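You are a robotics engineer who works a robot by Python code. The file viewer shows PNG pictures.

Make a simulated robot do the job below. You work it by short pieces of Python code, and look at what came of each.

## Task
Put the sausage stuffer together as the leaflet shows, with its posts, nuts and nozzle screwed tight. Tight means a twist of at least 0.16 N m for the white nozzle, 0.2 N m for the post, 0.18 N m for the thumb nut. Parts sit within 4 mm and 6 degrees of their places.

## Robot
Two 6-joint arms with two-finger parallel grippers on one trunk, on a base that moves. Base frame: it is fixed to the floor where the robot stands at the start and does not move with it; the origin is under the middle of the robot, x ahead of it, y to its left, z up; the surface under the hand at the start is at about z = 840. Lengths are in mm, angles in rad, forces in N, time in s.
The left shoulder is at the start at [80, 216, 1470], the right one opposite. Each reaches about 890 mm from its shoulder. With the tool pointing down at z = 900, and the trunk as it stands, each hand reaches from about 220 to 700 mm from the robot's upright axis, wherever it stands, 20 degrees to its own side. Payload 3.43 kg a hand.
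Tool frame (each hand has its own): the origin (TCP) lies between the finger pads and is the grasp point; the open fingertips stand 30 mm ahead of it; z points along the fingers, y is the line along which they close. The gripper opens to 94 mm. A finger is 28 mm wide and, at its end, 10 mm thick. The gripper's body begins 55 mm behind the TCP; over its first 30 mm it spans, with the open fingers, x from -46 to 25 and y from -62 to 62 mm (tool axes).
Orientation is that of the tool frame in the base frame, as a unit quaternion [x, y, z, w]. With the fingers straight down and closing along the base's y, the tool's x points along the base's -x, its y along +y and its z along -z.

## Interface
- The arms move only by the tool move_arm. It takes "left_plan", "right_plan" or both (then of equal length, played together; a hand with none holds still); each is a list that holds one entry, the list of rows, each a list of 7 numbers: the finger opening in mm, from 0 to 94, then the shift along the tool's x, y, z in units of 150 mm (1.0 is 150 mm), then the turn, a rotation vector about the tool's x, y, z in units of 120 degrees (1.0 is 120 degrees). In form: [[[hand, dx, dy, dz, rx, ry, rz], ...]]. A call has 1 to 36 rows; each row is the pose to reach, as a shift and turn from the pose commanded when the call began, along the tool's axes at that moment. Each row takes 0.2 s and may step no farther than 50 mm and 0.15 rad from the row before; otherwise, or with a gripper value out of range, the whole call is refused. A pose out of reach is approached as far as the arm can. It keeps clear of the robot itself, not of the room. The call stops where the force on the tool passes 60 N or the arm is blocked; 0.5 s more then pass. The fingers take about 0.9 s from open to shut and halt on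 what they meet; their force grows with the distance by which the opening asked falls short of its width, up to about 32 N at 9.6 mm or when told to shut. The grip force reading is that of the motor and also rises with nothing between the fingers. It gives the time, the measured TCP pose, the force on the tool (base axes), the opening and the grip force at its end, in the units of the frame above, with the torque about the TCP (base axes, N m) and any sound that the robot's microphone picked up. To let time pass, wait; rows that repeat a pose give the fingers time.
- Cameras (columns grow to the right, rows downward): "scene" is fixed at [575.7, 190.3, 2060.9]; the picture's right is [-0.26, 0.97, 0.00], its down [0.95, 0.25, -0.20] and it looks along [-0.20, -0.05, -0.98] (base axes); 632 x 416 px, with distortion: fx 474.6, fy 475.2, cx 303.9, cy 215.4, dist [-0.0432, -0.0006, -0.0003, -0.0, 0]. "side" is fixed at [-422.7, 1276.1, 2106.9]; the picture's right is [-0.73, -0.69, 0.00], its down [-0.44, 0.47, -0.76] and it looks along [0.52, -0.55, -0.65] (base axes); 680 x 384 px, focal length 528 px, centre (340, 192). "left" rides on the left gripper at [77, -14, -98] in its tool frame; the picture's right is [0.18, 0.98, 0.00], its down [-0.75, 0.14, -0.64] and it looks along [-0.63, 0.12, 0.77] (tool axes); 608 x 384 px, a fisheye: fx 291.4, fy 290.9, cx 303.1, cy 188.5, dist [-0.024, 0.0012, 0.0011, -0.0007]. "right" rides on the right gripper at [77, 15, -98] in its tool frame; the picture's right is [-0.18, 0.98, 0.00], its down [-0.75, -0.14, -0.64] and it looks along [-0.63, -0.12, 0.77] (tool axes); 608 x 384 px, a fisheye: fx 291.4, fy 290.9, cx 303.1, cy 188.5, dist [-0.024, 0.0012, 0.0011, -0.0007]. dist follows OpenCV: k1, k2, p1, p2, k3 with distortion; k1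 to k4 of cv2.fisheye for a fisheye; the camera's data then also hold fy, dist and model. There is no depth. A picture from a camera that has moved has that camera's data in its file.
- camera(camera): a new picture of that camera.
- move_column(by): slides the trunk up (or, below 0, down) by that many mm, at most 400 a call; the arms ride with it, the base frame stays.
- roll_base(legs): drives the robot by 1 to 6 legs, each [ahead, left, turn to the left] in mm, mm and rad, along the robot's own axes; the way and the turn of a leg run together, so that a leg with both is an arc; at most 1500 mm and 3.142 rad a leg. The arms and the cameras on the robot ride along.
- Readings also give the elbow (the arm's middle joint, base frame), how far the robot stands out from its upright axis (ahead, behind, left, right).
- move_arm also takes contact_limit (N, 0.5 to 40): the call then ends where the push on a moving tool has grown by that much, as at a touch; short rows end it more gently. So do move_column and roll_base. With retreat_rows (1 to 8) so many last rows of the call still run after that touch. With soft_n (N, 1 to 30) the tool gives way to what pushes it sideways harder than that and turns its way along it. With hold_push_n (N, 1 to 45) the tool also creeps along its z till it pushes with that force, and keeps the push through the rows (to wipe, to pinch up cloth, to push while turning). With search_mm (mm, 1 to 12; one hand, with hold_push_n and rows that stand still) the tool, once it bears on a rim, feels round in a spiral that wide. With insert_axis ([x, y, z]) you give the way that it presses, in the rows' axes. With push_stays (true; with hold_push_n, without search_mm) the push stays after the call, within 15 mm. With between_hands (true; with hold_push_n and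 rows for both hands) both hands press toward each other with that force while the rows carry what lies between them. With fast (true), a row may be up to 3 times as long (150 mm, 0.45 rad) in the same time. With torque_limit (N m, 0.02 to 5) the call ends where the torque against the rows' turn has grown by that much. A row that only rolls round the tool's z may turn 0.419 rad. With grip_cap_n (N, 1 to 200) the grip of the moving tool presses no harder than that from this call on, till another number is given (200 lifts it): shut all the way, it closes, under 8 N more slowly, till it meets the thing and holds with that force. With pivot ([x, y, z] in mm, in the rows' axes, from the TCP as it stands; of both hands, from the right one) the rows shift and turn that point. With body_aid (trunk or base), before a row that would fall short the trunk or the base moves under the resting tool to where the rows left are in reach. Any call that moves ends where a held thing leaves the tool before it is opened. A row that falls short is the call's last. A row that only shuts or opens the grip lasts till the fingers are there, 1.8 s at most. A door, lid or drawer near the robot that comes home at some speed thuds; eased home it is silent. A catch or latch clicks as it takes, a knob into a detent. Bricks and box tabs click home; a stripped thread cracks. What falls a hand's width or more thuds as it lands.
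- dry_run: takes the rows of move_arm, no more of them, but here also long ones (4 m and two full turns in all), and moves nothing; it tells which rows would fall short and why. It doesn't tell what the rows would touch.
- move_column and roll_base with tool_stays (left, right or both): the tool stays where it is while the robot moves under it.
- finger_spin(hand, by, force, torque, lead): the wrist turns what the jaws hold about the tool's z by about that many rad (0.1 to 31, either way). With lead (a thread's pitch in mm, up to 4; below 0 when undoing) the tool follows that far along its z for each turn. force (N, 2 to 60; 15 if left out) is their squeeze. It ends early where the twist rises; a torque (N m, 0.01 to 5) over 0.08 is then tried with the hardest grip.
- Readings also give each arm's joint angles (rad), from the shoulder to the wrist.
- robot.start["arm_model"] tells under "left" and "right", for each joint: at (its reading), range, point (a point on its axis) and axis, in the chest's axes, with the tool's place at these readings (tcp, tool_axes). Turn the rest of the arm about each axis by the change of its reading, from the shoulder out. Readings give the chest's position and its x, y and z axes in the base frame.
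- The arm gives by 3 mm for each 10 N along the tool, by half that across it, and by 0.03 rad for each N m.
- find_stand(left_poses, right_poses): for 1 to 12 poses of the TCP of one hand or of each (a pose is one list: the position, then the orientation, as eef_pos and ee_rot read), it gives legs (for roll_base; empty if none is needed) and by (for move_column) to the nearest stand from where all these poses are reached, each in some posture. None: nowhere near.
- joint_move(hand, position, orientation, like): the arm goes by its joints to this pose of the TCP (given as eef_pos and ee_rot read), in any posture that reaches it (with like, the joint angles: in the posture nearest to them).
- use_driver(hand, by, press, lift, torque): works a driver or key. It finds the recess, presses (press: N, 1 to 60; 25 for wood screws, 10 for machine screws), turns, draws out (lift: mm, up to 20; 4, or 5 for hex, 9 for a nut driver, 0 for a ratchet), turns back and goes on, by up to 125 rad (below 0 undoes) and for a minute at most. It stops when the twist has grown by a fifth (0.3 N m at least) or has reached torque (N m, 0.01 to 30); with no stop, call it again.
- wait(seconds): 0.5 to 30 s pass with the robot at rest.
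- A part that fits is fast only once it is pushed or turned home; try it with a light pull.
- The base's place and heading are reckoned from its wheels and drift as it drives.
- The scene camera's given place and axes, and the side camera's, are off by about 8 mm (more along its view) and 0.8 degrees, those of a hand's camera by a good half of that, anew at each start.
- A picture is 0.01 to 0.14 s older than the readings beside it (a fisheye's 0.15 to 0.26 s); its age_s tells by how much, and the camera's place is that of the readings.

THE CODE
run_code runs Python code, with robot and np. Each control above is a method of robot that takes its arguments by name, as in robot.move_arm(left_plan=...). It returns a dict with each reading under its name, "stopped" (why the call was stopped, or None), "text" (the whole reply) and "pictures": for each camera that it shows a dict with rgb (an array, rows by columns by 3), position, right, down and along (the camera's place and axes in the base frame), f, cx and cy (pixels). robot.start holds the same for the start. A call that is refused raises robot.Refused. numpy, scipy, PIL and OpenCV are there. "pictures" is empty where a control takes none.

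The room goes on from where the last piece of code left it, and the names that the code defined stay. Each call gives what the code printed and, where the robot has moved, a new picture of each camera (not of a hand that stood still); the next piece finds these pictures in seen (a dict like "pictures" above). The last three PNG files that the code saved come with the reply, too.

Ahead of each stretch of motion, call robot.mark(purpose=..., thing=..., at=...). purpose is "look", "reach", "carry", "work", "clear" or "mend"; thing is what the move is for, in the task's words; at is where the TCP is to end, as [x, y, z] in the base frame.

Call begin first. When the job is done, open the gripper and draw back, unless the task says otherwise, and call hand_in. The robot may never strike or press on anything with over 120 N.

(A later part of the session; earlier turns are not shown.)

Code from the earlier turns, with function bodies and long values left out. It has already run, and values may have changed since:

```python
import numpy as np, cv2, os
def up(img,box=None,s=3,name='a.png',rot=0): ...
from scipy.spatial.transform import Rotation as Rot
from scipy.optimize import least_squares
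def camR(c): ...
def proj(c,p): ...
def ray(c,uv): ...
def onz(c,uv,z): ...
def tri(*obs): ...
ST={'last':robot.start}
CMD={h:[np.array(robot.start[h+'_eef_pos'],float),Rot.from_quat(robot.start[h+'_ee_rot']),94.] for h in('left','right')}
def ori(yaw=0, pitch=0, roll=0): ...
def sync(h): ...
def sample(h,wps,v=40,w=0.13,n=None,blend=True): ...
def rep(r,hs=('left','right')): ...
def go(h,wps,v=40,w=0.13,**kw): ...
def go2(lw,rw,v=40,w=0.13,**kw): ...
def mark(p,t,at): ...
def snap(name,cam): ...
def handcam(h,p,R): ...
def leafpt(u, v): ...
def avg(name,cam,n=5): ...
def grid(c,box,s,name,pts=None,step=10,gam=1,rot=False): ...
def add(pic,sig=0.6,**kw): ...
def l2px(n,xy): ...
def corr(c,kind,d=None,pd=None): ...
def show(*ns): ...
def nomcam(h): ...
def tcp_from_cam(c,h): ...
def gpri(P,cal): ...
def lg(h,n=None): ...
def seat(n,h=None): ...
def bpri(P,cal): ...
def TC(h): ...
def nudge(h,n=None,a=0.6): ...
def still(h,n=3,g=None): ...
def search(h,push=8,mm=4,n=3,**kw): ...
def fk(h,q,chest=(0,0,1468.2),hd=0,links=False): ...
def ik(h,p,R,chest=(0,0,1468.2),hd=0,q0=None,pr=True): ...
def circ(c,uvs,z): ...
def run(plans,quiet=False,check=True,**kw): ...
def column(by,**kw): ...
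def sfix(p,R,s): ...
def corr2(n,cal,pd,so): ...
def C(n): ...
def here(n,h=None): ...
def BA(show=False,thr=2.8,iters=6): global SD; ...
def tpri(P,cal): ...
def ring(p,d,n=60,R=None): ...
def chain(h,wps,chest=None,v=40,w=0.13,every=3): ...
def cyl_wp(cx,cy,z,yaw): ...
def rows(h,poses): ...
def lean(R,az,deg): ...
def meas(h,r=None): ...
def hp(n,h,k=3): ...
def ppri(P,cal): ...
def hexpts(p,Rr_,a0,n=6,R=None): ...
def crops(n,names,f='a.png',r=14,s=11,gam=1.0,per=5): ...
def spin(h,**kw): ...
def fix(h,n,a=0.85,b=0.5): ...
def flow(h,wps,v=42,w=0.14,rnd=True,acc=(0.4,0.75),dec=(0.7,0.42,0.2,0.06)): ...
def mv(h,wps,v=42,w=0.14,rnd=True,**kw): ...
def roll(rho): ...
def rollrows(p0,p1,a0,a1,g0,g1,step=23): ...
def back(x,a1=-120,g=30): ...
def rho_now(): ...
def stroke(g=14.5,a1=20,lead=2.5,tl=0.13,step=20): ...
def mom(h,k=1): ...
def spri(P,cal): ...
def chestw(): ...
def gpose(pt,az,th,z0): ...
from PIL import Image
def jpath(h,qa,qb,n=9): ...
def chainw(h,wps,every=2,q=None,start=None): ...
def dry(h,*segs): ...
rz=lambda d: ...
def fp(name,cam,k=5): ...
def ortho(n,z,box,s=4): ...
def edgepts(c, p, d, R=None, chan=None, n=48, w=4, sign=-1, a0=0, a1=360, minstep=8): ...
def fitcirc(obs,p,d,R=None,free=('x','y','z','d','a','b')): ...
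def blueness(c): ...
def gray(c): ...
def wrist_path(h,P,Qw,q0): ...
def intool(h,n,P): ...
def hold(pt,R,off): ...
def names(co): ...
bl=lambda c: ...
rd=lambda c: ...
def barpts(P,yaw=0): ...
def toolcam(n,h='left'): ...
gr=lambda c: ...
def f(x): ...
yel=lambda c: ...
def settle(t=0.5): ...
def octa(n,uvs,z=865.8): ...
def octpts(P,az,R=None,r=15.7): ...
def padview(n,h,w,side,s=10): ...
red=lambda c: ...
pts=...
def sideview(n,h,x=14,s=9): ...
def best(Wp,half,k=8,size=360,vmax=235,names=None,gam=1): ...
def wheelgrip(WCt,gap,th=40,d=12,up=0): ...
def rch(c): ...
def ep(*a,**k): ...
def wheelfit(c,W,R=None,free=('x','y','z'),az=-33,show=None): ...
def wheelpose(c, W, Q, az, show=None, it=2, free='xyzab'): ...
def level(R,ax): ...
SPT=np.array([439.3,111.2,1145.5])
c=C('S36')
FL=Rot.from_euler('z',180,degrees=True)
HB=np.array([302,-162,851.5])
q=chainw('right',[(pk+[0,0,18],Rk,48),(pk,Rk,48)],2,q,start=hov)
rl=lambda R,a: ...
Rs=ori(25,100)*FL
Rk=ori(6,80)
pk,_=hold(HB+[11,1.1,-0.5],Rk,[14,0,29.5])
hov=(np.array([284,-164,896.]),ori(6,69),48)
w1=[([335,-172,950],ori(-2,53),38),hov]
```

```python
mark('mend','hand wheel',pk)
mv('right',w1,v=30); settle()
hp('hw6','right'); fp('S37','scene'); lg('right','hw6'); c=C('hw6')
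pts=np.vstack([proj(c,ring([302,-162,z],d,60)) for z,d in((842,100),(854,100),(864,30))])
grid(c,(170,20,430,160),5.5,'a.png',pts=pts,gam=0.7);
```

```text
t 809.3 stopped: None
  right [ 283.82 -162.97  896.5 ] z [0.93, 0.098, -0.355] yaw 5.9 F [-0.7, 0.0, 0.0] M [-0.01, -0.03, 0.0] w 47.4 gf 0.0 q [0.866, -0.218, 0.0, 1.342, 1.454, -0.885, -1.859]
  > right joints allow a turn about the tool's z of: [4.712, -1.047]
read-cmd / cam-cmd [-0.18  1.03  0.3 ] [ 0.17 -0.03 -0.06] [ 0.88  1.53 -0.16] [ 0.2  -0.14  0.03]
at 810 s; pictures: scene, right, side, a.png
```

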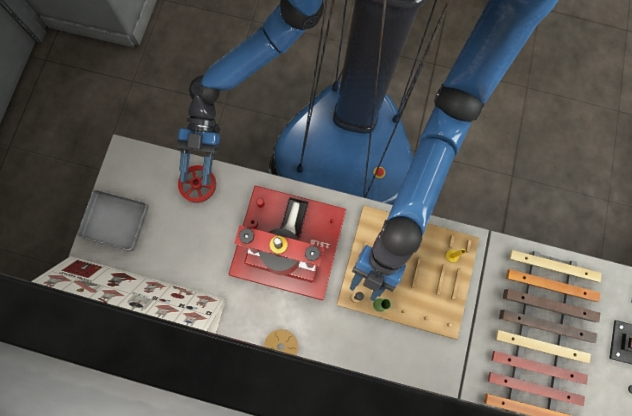

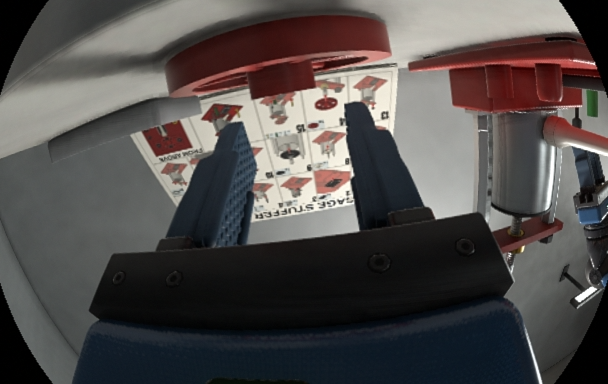

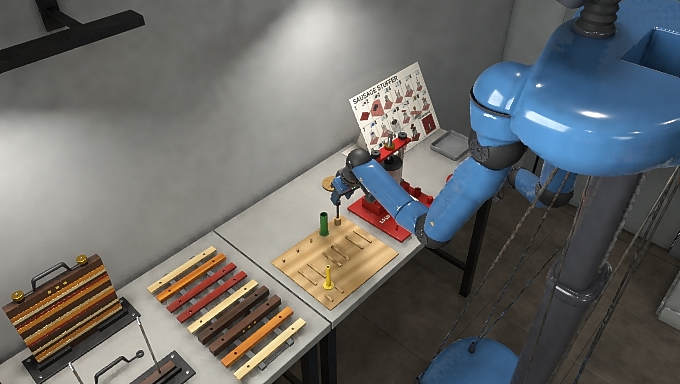

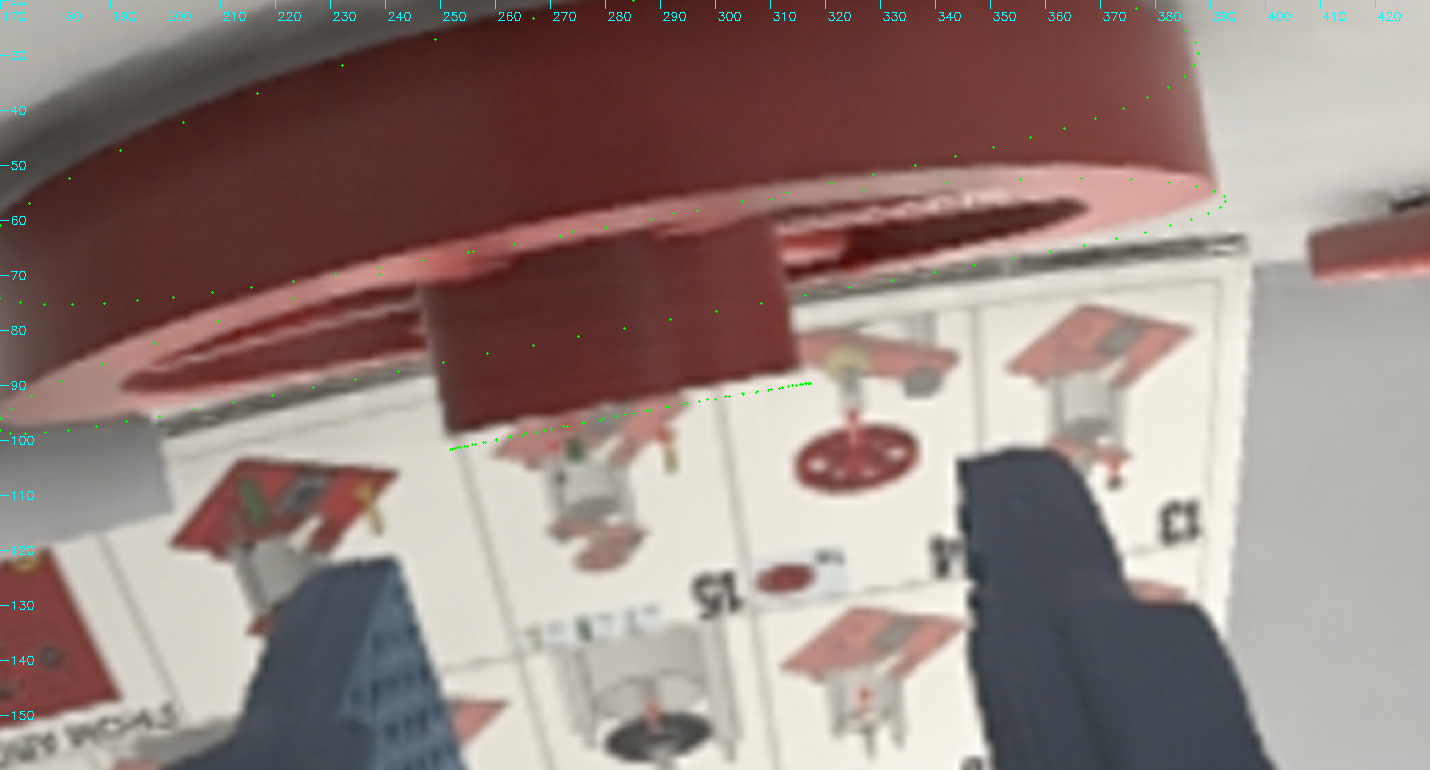

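```python
nudge('right','hw6',0.6)
HB=np.array([302.3,-162.7,850.5])
pk,_=hold(HB+[11,1.1,-0.7],Rk,[14,0,29.5]); print(pk)
mark('mend','hand wheel',pk)
r=go('right',[(pk+[0,0,9],Rk,44,8),(pk,Rk,44,2.5)],contact_limit=2.5); settle()
hp('hw7','right'); fp('S38','scene'); lg('right','hw7'); rep(ST['last'],['right'])
c=C('S38'); grid(c,(165,140,235,212),10,'a.png',pts=proj(c,[meas('right')[0]+Rk.apply([x,y,z]) for x in(-14,) for y in(-23.5,23.5,-33.5,33.5) for z in (29.5,0)]));
```

```text
[ 286.83 -164.38  868.71]
t 811.9 stopped: None
  right [ 288.13 -164.67  869.7 ] z [0.979, 0.103, -0.176] yaw 6.0 F [0.2, 0.5, -0.3] M [-0.01, -0.01, 0.05] w 44.5 gf 0.0 q [0.897, -0.089, 0.0, 0.965, 1.817, -1.019, -2.281]
  > right joints allow a turn about the tool's z of: [5.236, -0.698]
read-cmd / cam-cmd [ 1.5  -0.38  0.79] [ 0.02  0.15 -0.02] [0.88 0.28 1.51] [ 0.03 -0.01 -0.02]
t 812.4 stopped: None
  right [ 288.33 -164.77  869.5 ] z [0.979, 0.103, -0.176] yaw 6.0 F [0.7, -1.0, -0.1] M [0.0, -0.01, 0.01] w 44.5 gf 0.0 q [0.897, -0.087, 0.0, 0.963, 1.817, -1.019, -2.283]
  > left_mean force: [-0.06, -0.07, -0.6]
  > right_mean force: [-0.19, -0.14, 0.05]
at 812 s; pictures: scene, right, side, a.png
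```

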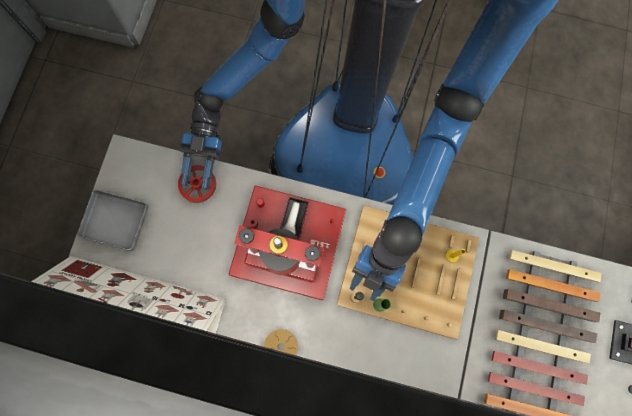

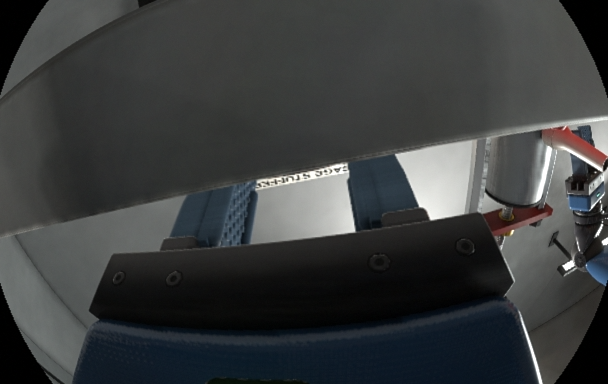

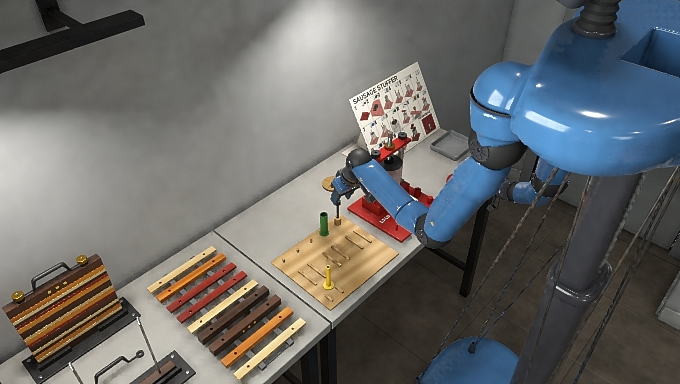

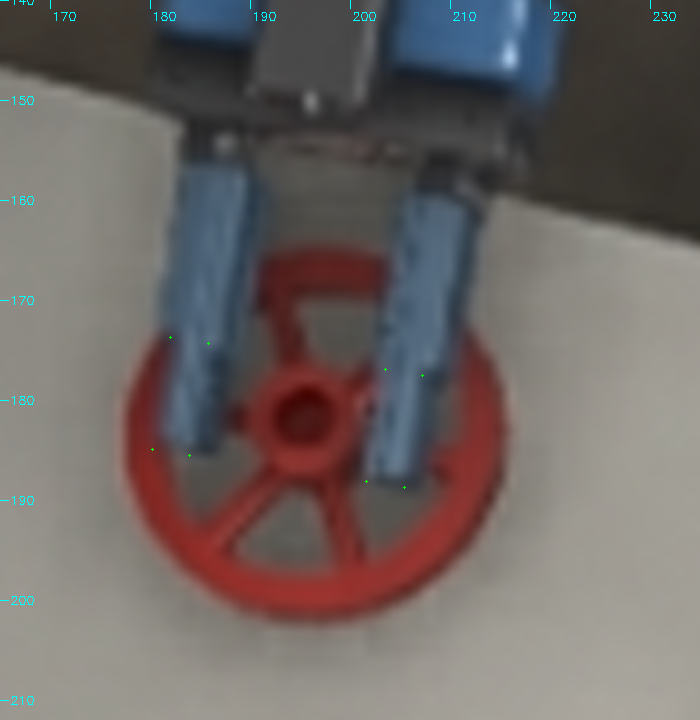

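```python
p=CMD['right'][0]+[0,0,-1.0]
mark('mend','hand wheel',p)
r=run({'right':[(p,Rk,44),(p,Rk,0),(p,Rk,0),(p,Rk,0)]}); 
print(r['right_grip_width'],r['right_grip_force'])
assert 24<r['right_grip_width']<32
mark('mend','hand wheel',p+[8,0,80])
r=go('right',[(p+[0,0,5],Rk,0,4),(p+[2,0,35],Rk,0,12),(p+[8,0,72],Rk,0,16),(p+[9,0,78],Rk,0,6)]); settle()
hp('hw8','right'); p8,R8=here('hw8'); c=C('hw8')
Wg=p8+R8.apply(Rk.inv().apply(np.array([302.3,-162.7,841])-(pk+[0.9,0.3,0.3])))
pts=np.vstack([proj(c,ring(Wg+[0,0,z],d,60)) for z,d in((0,100),(0,80),(12,100),(-1,28))])
grid(c,(160,90,440,250),5,'a.png',pts=pts,gam=0.7);
```

```text
t 813.6 stopped: None
  right [ 287.12 -163.67  870.  ] z [0.979, 0.107, -0.173] yaw 6.2 F [-0.1, 1.4, 3.8] M [0.1, -0.05, 0.03] w 28.7 gf 31.7 q [0.902, -0.084, 0.0, 0.956, 1.812, -1.028, -2.279]
  > left_mean force: [-0.25, -0.31, -0.03]
  > right_mean force: [-1.03, 1.6, 3.39]
  > right joints allow a turn about the tool's z of: [5.236, -0.698]
28.7 31.7
t 815.9 stopped: None
  right [ 296.42 -163.75  944.8 ] z [0.979, 0.1, -0.176] yaw 5.8 F [0.6, -0.3, -0.9] M [-0.03, 0.04, 0.0] w 28.7 gf 31.8 q [0.866, -0.234, 0.0, 1.398, 1.649, -0.941, -1.943]
  > right joints allow a turn about the tool's z of: [4.887, -1.047]
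at 816 s; pictures: scene, right, side, a.png
```

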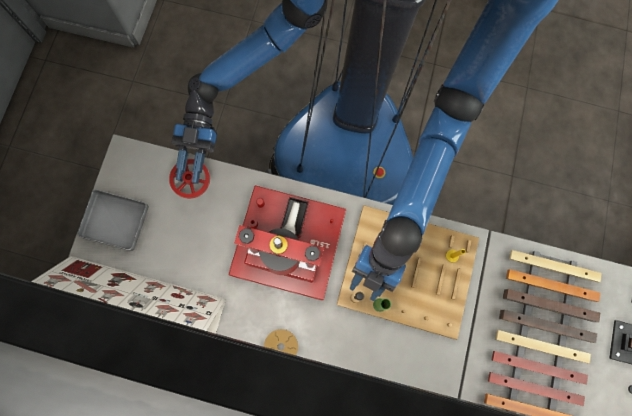

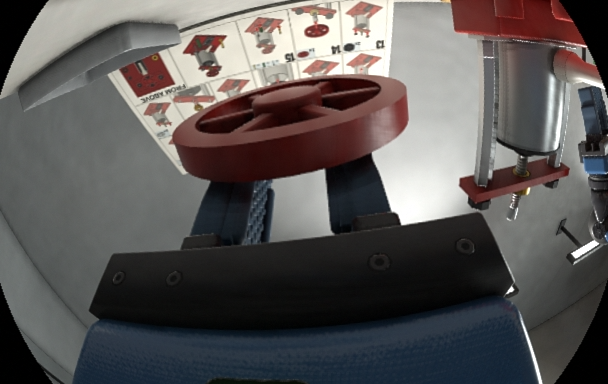

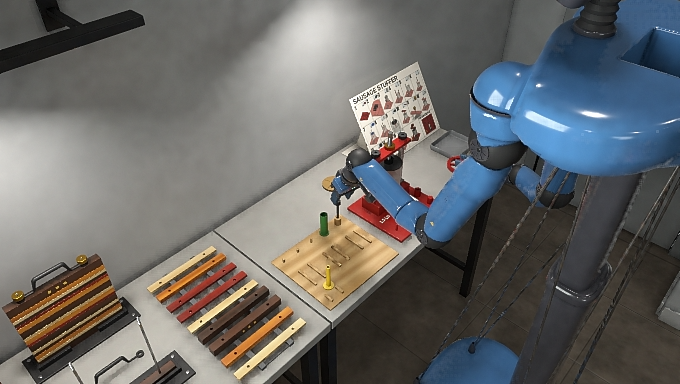

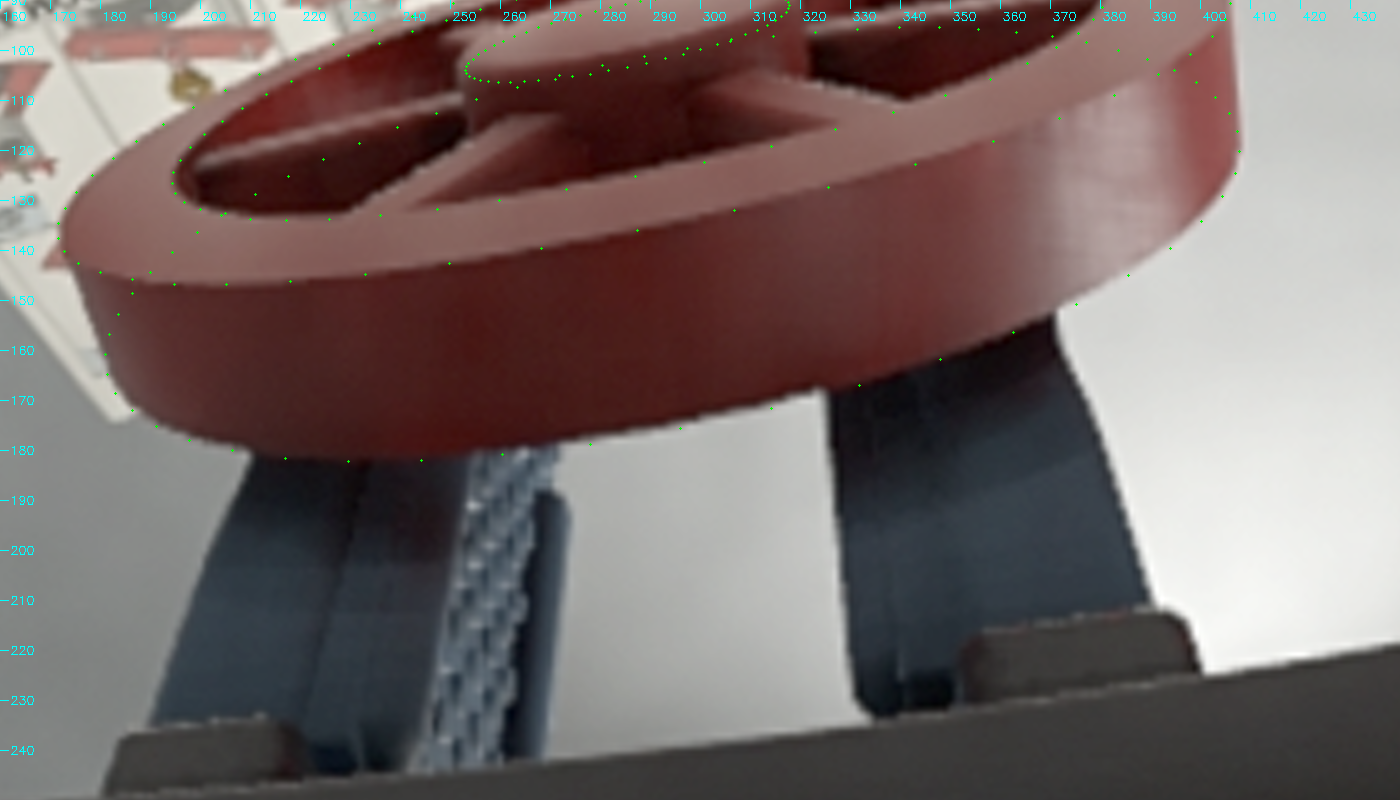

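```python
def multifit(c,W,Q,spec,show=None,it=3,free=5,ws=(4,2,1.5)):
    # spec: (dz, dia, a0, a1 relative to the side facing the camera, channel, sign, minstep)
    for k in range(it):
        cam=Q.inv().apply(c['position']-W); an=np.degrees(np.arctan2(cam[1],cam[0])); obs=[]
        for dz,d,a0,a1,chn,sg,ms in spec:
            e=ep(c,W+Q.apply([0,0,dz]),d,Q,chan=chn,w=ws[min(k,len(ws)-1)],sign=sg,a0=an+a0,a1=an+a1,n=40,minstep=ms)
            if len(e): obs.append((dz,d,e))
        def un(x):
            x=np.r_[x,np.zeros(5-len(x))]; return W+x[:3],Q*Rot.from_rotvec(np.radians([x[3],x[4],0]))
        def f(x):
            P,Rr=un(x); res=[]
            for dz,d,uv in obs:
                cur=proj(c,ring(P+Rr.apply([0,0,dz]),d,720,Rr)); dd=uv[:,None]-cur[None]; i=(dd**2).sum(2).argmin(1)
                T_=cur[(i+1)%720]-cur[i-1]; T_/=np.linalg.norm(T_,axis=1)[:,None]; e=uv-cur[i]; res.append(e[:,0]*T_[:,1]-e[:,1]*T_[:,0])
            return np.concatenate(res)
        s=least_squares(f,np.zeros(free)+1e-3,loss='cauchy',f_scale=0.4,x_scale=1.0); W,Q=un(s.x)
    print('fit',W.round(2),'axis deg',(57.3*Q.apply([0,0,1])).round(2),'rms %.2f'%np.sqrt(np.median(s.fun**2)),[len(o[2]) for o in obs])
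    if show: grid(c,show[:4],show[4],'a.png',pts=np.vstack([o[2] for o in obs]),gam=0.7)
    return W,Q
wspec=lambda c:[(0,100,80,280,gray(c),0,6),(0,100,-80,80,gray(c),0,5),(-12,100,-60,60,gray(c),0,5),(0,80,0,360,gray(c),0,5)]
FX=Rot.from_euler('x',180,degrees=True)
W8,Q8=multifit(c,Wg,FX,wspec(c),show=(160,65,420,190,5.5))
WT=intool('right','hw8',W8); QT=R8.inv()*Q8; AX=QT.apply([0,0,1]); print(WT,AX)
Rs=level(ori(25,100)*FL,AX); 
ps,_=hold(SPT+[0,0,22+20],Rs,WT); print(ps, Rs.apply([0,0,1]))
p0=CMD['right'][0]
w2=[([325,-163,975],rl(ori(7,81),4),0),([390,-160,1000],rl(ori(9,85),32),0),([400,-155,1040],rl(ori(14,92),105),0),([400,-135,1105],rl(ori(20,100),172),0),([412,-25,1178],Rs,0),(ps,Rs,0,22)]
chainw('right',w2,4); print(len(flow('right',w2,28,0.13)))
dry('right',w2);
```

```text
fit [ 310.53 -162.8   916.98] axis deg [ -0.29  -0.27 -57.3 ] rms 0.11 [37, 36, 37, 38]
[25.37 -0.06 19.51] [ 0.99 -0.01  0.17]
[ 425.67  104.97 1159.22] [0.89 0.42 0.17]
right [ 308. -164.  958.] q [ 0.84 -0.22  1.43  1.64 -0.93 -1.88] err 0.0 elbow [ -83.   23. 1141.]
right [ 382. -160.  997.] q [ 0.67 -0.1   1.4   1.7  -0.82 -1.35] err 0.0 elbow [ -53.  -10. 1138.]
right [ 394. -158. 1016.] q [ 0.67 -0.07  1.4   1.7  -0.88 -0.78] err 0.0 elbow [ -44.  -18. 1138.]
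right [ 398. -156. 1033.] q [ 0.67 -0.05  1.4   1.75 -0.92 -0.25] err 0.0 elbow [ -39.  -21. 1138.]
right [ 400. -149. 1058.] q [ 0.66 -0.05  1.44  1.77 -0.97  0.33] err 0.0 elbow [ -39.  -21. 1138.]
right [ 400. -140. 1089.] q [ 0.66 -0.05  1.5   1.8  -1.02  0.91] err 0.0 elbow [ -40.  -21. 1138.]
right [ 407.  -71. 1147.] q [ 0.48 -0.13  1.74  1.76 -0.87  1.42] err 0.0 elbow [ -63.   -5. 1138.]
right [ 418.   32. 1170.] q [ 0.16 -0.18  1.85  1.72 -0.58  1.51] err 0.0 elbow [ -81.   -6. 1139.]
right [ 425.   99. 1160.] q [-0.07 -0.16  1.81  1.85 -0.36  1.34] err 0.0 elbow [ -77.  -12. 1139.]
right [ 426.  105. 1159.] q [-0.09 -0.16  1.81  1.87 -0.35  1.32] err 0.0 elbow [ -75.  -12. 1139.]
39
every row is in reach
at 816 s; pictures: scene, side, a.png
```

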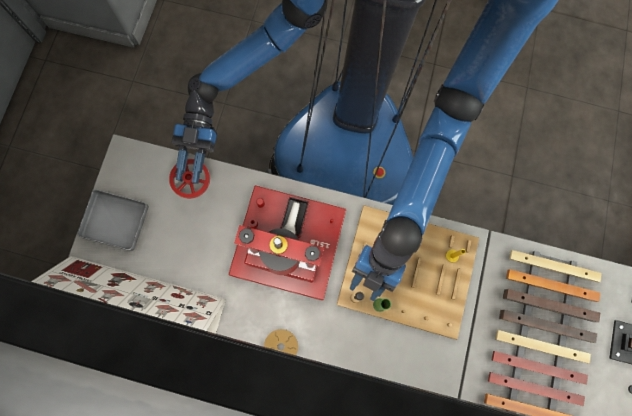

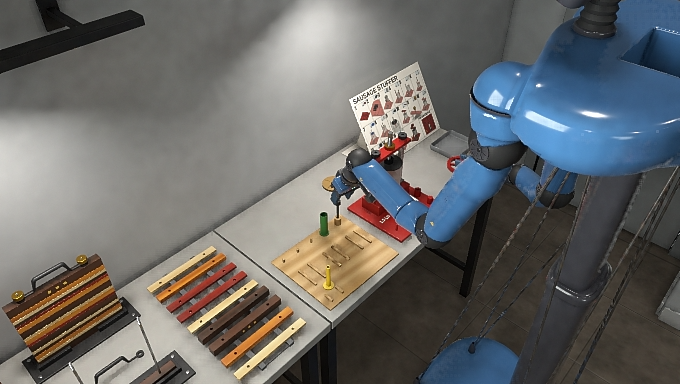

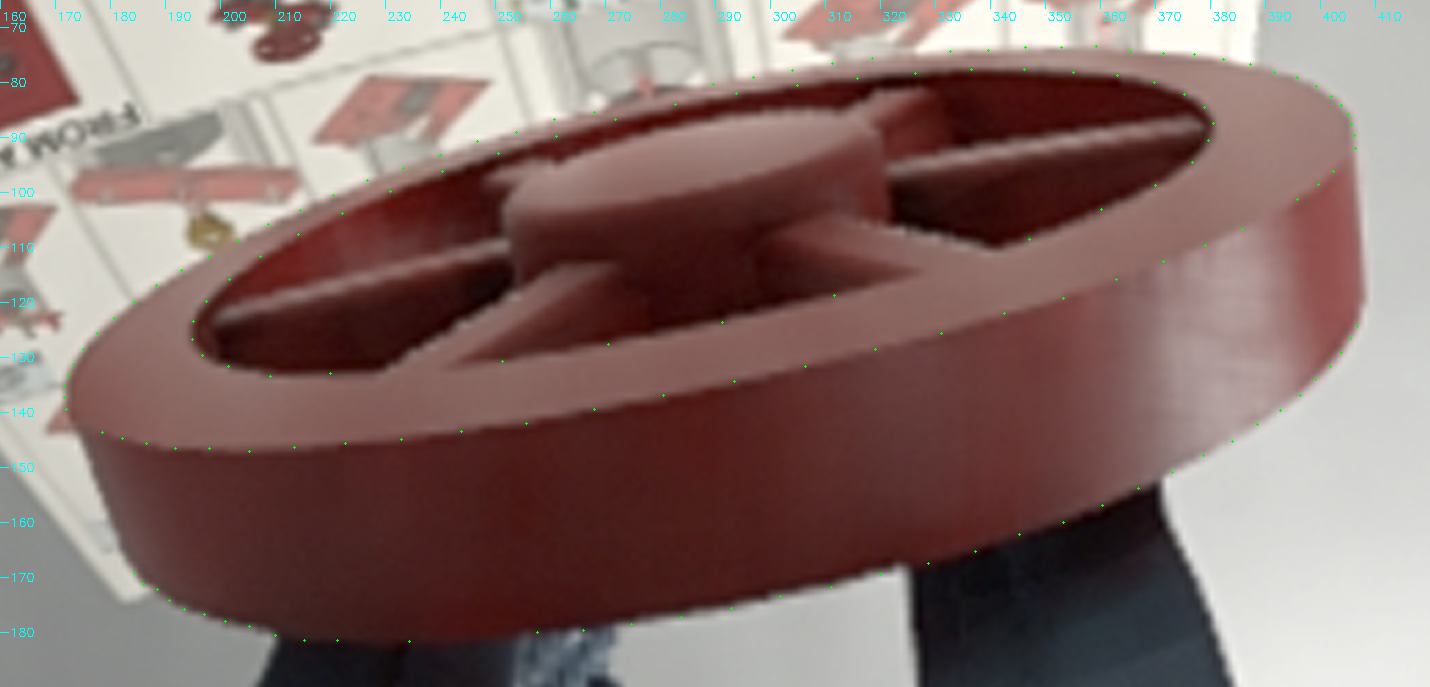

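```python
w2=[([325,-163,975],rl(ori(7,81),4),0),([390,-160,1000],rl(ori(9,85),32),0),([400,-155,1040],rl(ori(14,92),105),0),([400,-135,1110],rl(ori(20,100),172),0),([410,-25,1180],Rs,0),(ps+[-3,-8,22],Rs,0,26),(ps,Rs,0,10)]
pl=flow('right',w2,28,0.135); print(len(pl))
mark('carry','hand wheel',ps)
k=len(pl)-36 if len(pl)>36 else 0
k=max(k,27) if k else 0
r=run({'right':pl[:k]}); print(r['stopped'])
if not r['stopped']:
    r=run({'right':pl[k:]}); settle()
hp('hw9','right'); fp('S39','scene'); lg('right','hw9'); p9,R9=here('hw9'); c=C('hw9')
W9,Q9=multifit(c,p9+R9.apply(WT),R9*QT,wspec(c)); print(intool('right','hw9',W9))
grid(c,(240,140,360,240),10,'a.png',pts=np.vstack([proj(c,ring(SPT,12.5,30)),proj(c,ring(SPT-[0,0,2],16,30)),proj(c,ring(SPT-[0,0,16],16,30))]),gam=0.7);
```

```text
39
t 822.4 stopped: None
  right [ 405.45  -79.52 1147.  ] z [0.909, 0.379, 0.172] yaw -158.0 F [0.3, 1.5, -0.5] M [-0.03, 0.02, 0.01] w 28.7 gf 31.8 q [0.499, -0.124, 0.0, 1.73, 1.763, -0.89, 1.417]
  > right joints allow a turn about the tool's z of: [1.571, -4.363]
None
t 825.0 stopped: None
  right [ 427.16  104.73 1158.7 ] z [0.896, 0.412, 0.167] yaw -155.3 F [-1.0, 1.4, -2.0] M [-0.02, 0.01, 0.02] w 28.7 gf 31.9 q [-0.093, -0.155, 0.0, 1.799, 1.871, -0.344, 1.316]
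  > right joints allow a turn about the tool's z of: [1.571, -4.363]
read-cmd / cam-cmd [ 1.59 -0.14 -0.42] [-0.13 -0.   -0.28] [ 1.5  -0.58 -1.99] [-0.2   0.17 -0.18]
fit [ 441.09  110.79 1185.3 ] axis deg [ 0.26  0.2  57.3 ] rms 0.20 [21, 37, 36, 38]
[25.19 -0.09 19.69]
at 826 s; pictures: scene, right, side, a.png
```

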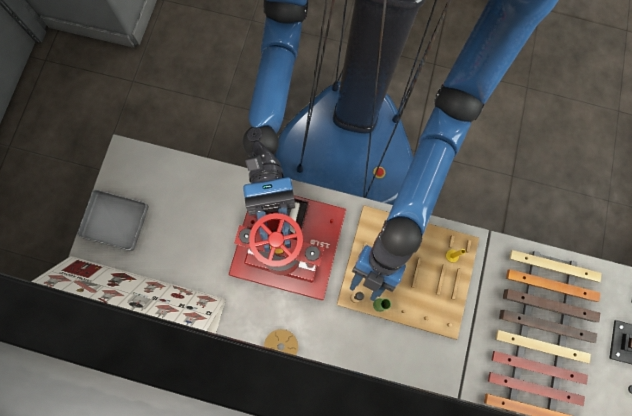

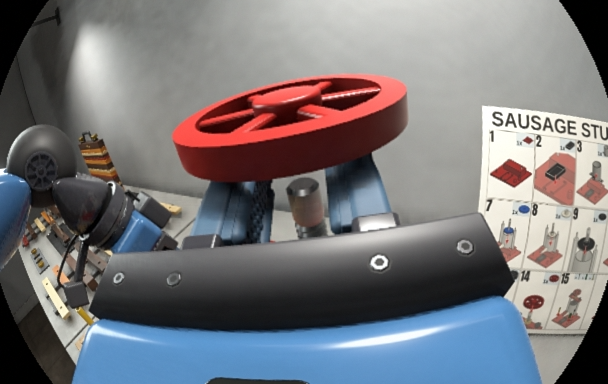

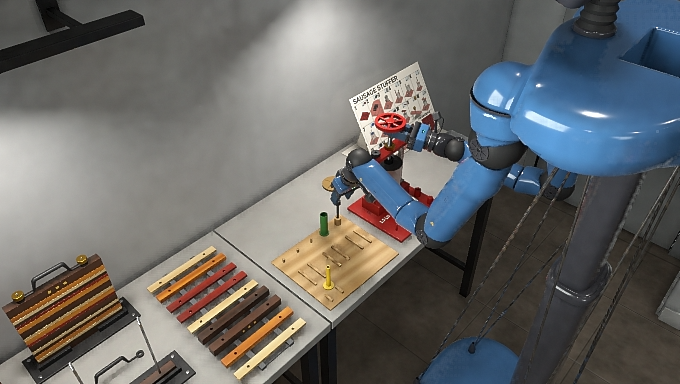

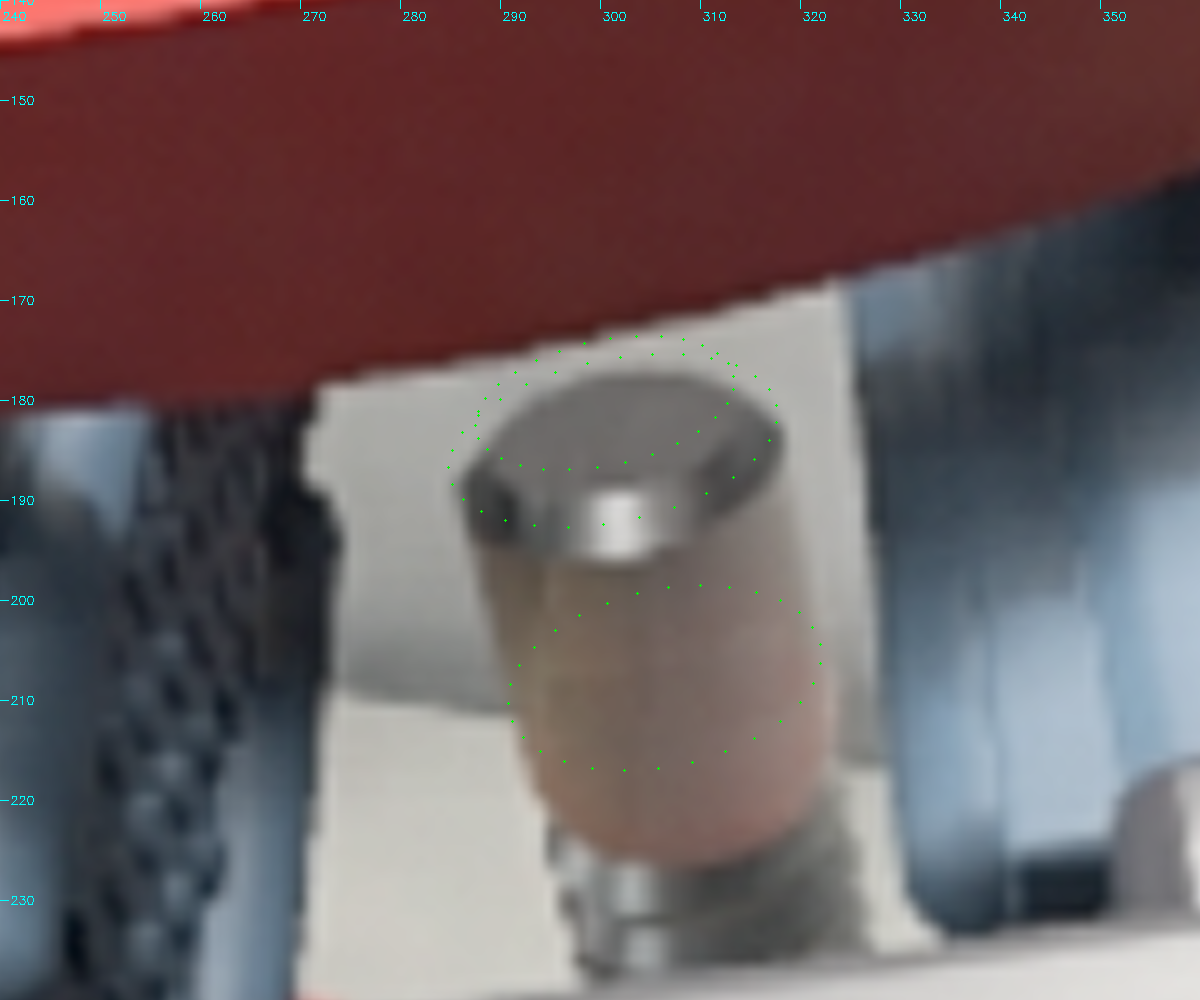

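```python
fp('S39','scene',10)
c0=C('S38'); c1=C('S39')
e=ep(c0,SPT,14,chan=gray(c0),w=2,sign=0,n=40,minstep=6)
a=grid(c0,(262,225,296,259),20,None,pts=np.vstack([proj(c0,ring(SPT,12.5,20)),proj(c0,SPT)]))
ei=ep(c1,[441,111,1187.5],80,chan=rch(c1),w=2,sign=1,n=90,minstep=15)
eo=ep(c1,[441,111,1187.5],100,chan=rch(c1),w=2,sign=-1,n=90,minstep=15,a0=130,a1=290)
fitcirc([(c1,eo)],[441,111,1187.5],100,free=('x','y'))
eh=ep(c1,[441,111,1189],29,chan=rch(c1),w=2,sign=-1,n=90,minstep=15); fitcirc([(c1,eh)],[441,111,1189],29,free=('x','y','d'))
b=grid(c1,(242,205,310,273),10,None,pts=np.vstack([proj(c1,ring([441,111,1187.5],100,40)),proj(c1,ring([441,111,1187.5],80,40))]))
Image.fromarray(np.hstack([a,b])).save('a.png')
c=C('hw9')
es=ep(c,SPT-[0,0,3.7],16,chan=gray(c),w=2,sign=0,n=60,minstep=8,a0=100,a1=310)
et=ep(c,SPT-[0,0,1.7],12.5,chan=gray(c),w=2,sign=0,n=30,minstep=8,a0=-35,a1=85)
for z in(1142,1143): fitcirc([(c,es)],[439.3,111.2,z],16,free=('x','y','d'))
fitcirc([(c,es)],[439.3,111.2,1142],16,free=('x','y','z'))
grid(c,(275,165,335,215),16,'b.png',pts=np.vstack([es,et]));
```

```text
{'x': 442.47, 'y': 111.74, 'z': 1187.5, 'd': 100.0, 'a': 0.0, 'b': 0.0} rms 0.10 n 90
{'x': 443.38, 'y': 112.03, 'z': 1189.0, 'd': 31.21, 'a': 0.0, 'b': 0.0} rms 0.17 n 49
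{'x': 438.93, 'y': 110.82, 'z': 1142.0, 'd': 15.92, 'a': 0.0, 'b': 0.0} rms 0.15 n 52
{'x': 437.45, 'y': 109.86, 'z': 1143.0, 'd': 15.69, 'a': 0.0, 'b': 0.0} rms 0.15 n 52
{'x': 439.47, 'y': 111.16, 'z': 1141.64, 'd': 16.0, 'a': 0.0, 'b': 0.0} rms 0.15 n 52
at 826 s; pictures: a.png, b.png
```

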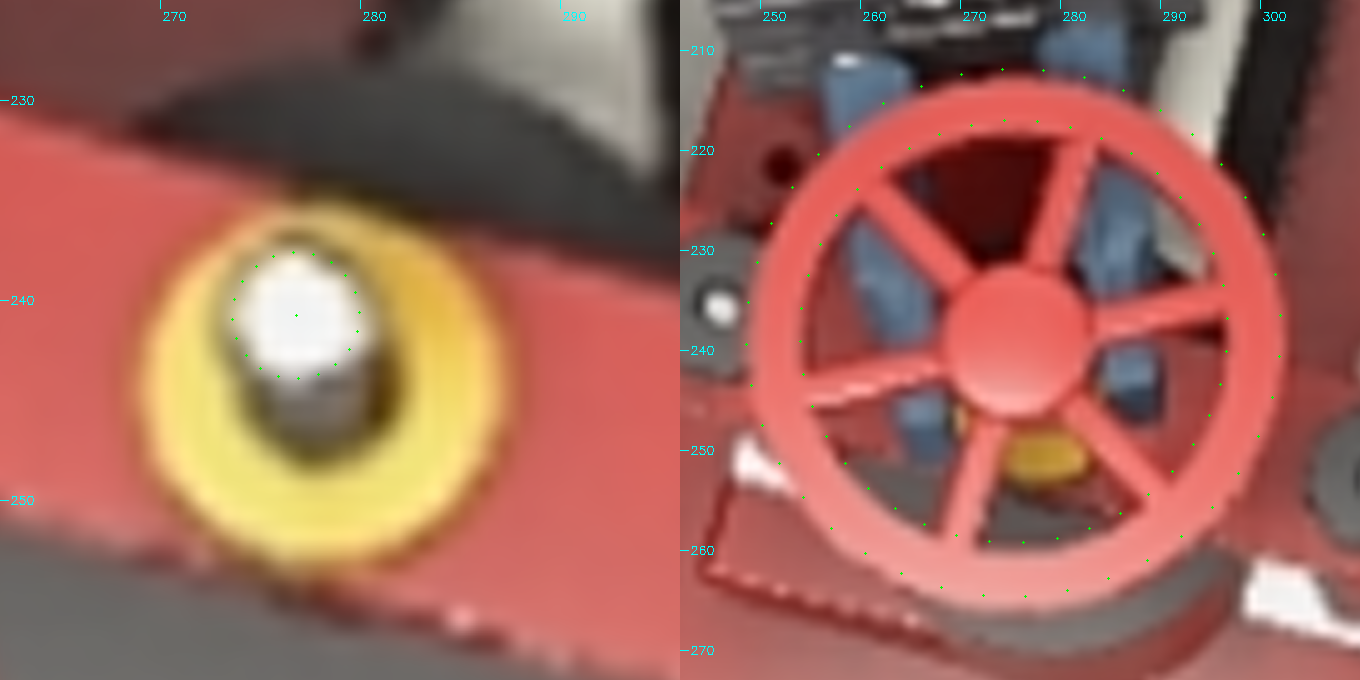

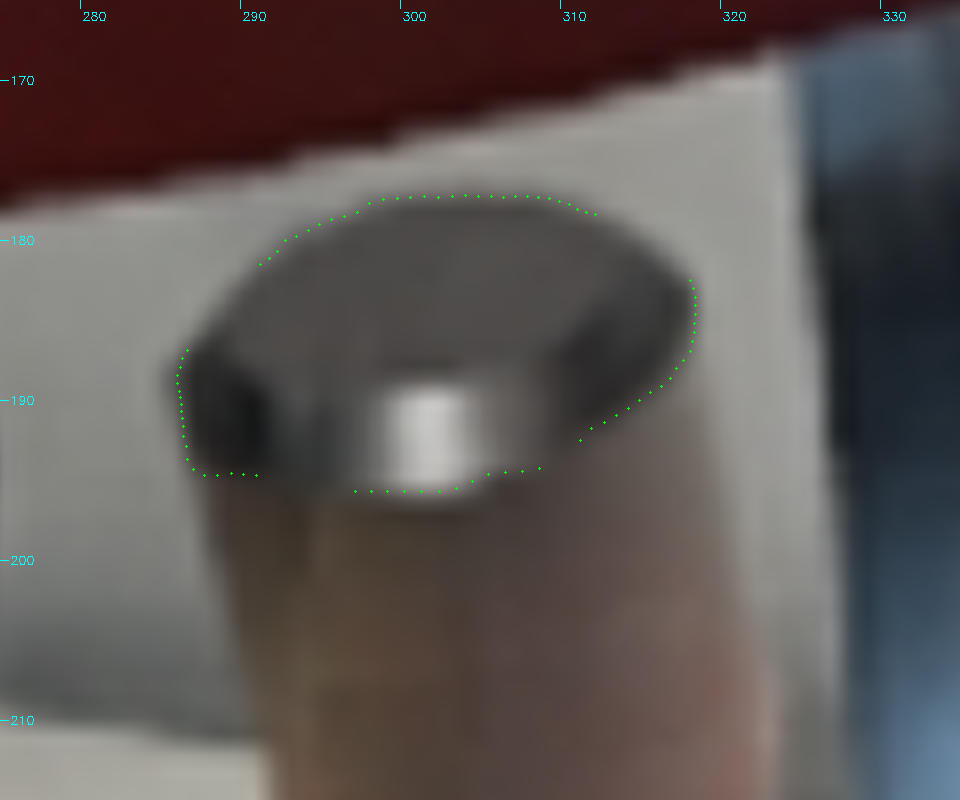

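```python
p=CMD['right'][0]+[-1.8,0.1,0]
mark('carry','hand wheel',p-[0,0,38])
r=go('right',[(p-[0,0,13],Rs,0,6),(p-[0,0,45],Rs,0,3)],contact_limit=4); settle()
hp('hw10','right'); fp('S40','scene'); p10,R10=here('hw10'); c=C('hw10')
W10,Q10=multifit(c,p10+R10.apply(WT),R10*QT,wspec(c)); print(intool('right','hw10',W10)); rep(ST['last'],['right'])
grid(c,(160,60,420,250),5,'a.png',gam=0.8);
```

```text
t 828.5 stopped: stopped in row 12 (right hand): the force on the tool changed by as much as was asked; the commanded pose now lies on the row's line, as far along as the tool got
  right [ 424.66  105.12 1124.4 ] z [0.895, 0.413, 0.169] yaw -155.2 F [0.2, -0.5, -3.7] M [-0.08, -0.05, -0.04] w 28.7 gf 32.1 q [-0.098, -0.155, 0.0, 1.691, 2.142, -0.386, 1.023]
  > right joints allow a turn about the tool's z of: [1.92, -4.014]
  > heard: snap
  > stopped in row 12 (right hand): the force on the tool changed by as much as was asked; the commanded pose now lies on the row's line, as far along as the tool got
fit [ 437.56  111.87 1152.28] axis deg [-0.17  0.13 57.3 ] rms 0.23 [22, 37, 33, 38]
[25.19 -0.11 19.69]
t 829.0 stopped: None
  right [ 424.86  105.22 1124.4 ] z [0.895, 0.413, 0.169] yaw -155.2 F [0.6, -0.7, -3.1] M [-0.11, -0.03, -0.02] w 28.7 gf 32.0 q [-0.098, -0.155, 0.0, 1.691, 2.138, -0.386, 1.028]
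  > left_mean force: [0.18, 0.23, -0.37]
  > right_mean force: [0.11, -1.02, -2.81]
at 829 s; pictures: scene, right, side, a.png
```

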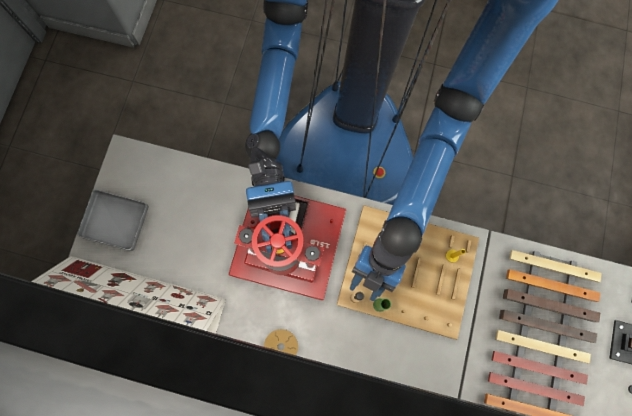

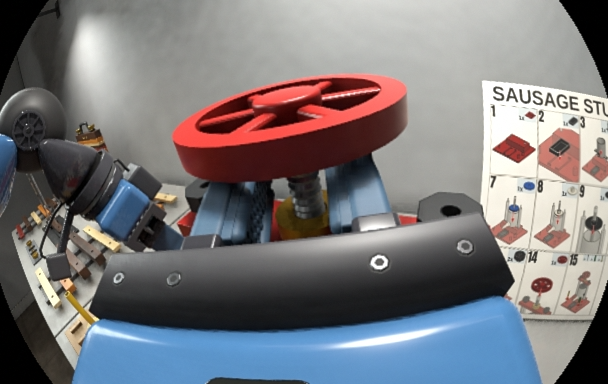

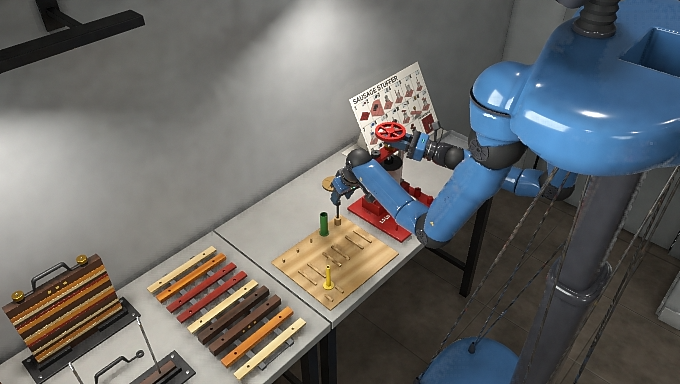

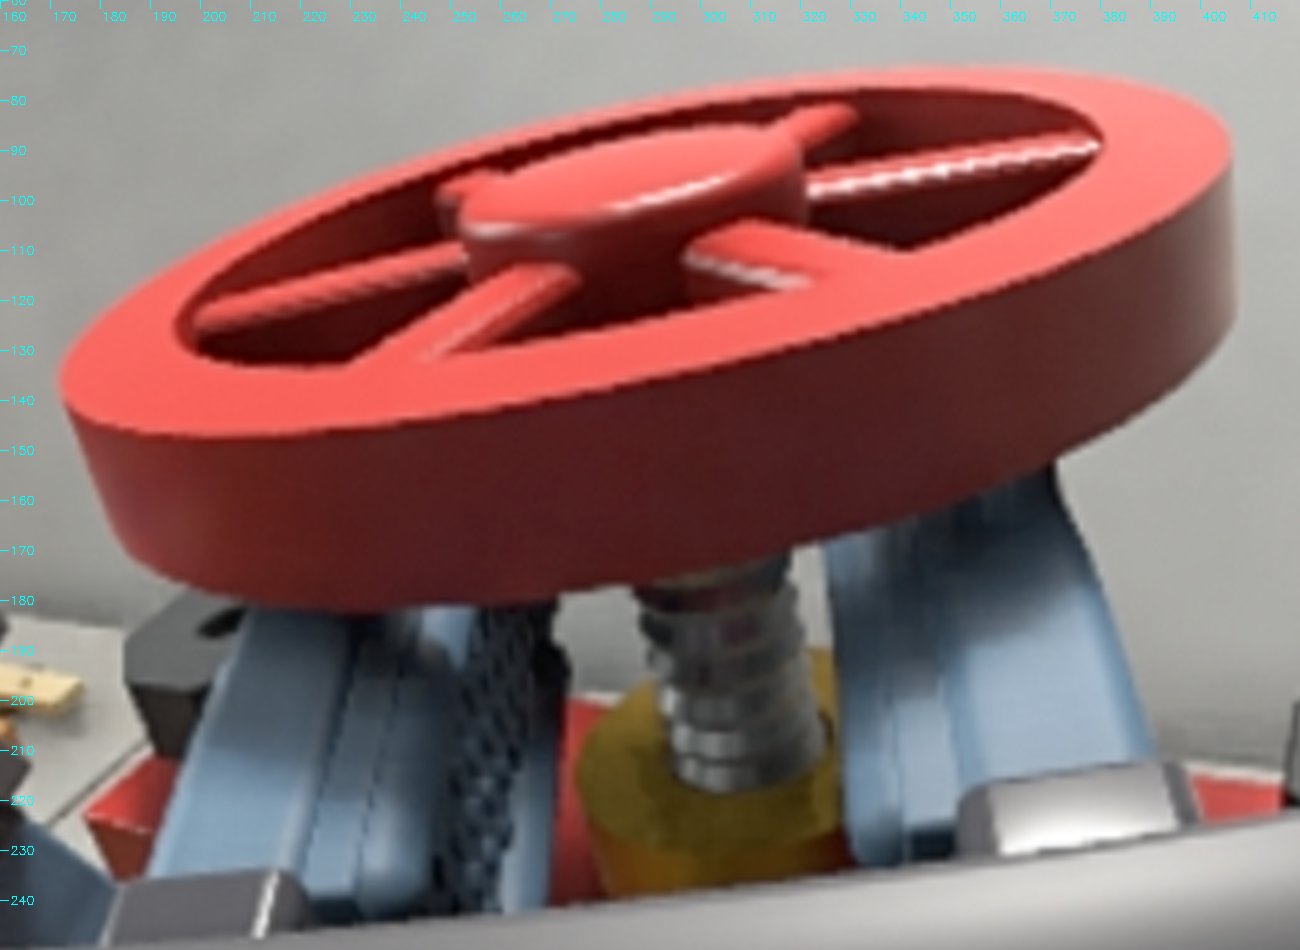

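```python
p=CMD['right'][0].copy(); z0=meas('right')[0][2]
mark('work','hand wheel',p)
r=go('right',[(p-[0,0,5],Rs,0,1.2)],contact_limit=8); print('pressed',meas('right')[0][2]-z0,r['right_contact_force'])
p1=CMD['right'][0].copy()
r=go('right',[(p+[0,0,1.0],Rs,0,1.2)]); settle(); print('pulled',meas('right')[0][2]-z0,ST['last']['right_mean force'])
hp('hw11','right'); p11,R11=here('hw11'); c=C('hw11')
W11,Q11=multifit(c,p11+R11.apply(WT),R11*QT,wspec(c)); print(intool('right','hw11',W11))
Image.fromarray(np.hstack([grid(C(n),(260,150,350,240),8,None,gam=0.8) for n in('hw10','hw11')])).save('a.png')
```

```text
t 830.8 stopped: stopped in row 5 (right hand): the force on the tool changed by as much as was asked; the commanded pose now lies on the row's line, as far along as the tool got
  right [ 424.56  105.02 1124.2 ] z [0.894, 0.415, 0.17] yaw -155.0 F [0.0, -0.7, 0.9] M [0.02, -0.03, 0.03] w 28.9 gf 32.2 q [-0.093, -0.154, 0.0, 1.688, 2.133, -0.394, 1.042]
  > right joints allow a turn about the tool's z of: [1.92, -4.014]
  > stopped in row 5 (right hand): the force on the tool changed by as much as was asked; the commanded pose now lies on the row's line, as far along as the tool got
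pressed -0.20000000000004547 [0.0, -0.7, 0.9]
t 831.5 stopped: None
  right [ 423.76  103.72 1124.7 ] z [0.894, 0.418, 0.16] yaw -154.8 F [0.1, 0.4, -1.1] M [0.0, 0.0, 0.02] w 28.9 gf 32.4 q [-0.091, -0.157, 0.0, 1.696, 2.096, -0.389, 1.079]
  > right joints allow a turn about the tool's z of: [1.92, -4.014]
pulled 0.2999999999999545 [0.54, -0.04, -1.84]
fit [ 438.49  110.96 1151.98] axis deg [-0.21 -0.09 57.3 ] rms 0.19 [25, 37, 34, 37]
[25.28 -0.2  19.44]
at 832 s; pictures: scene, right, side, a.png
```

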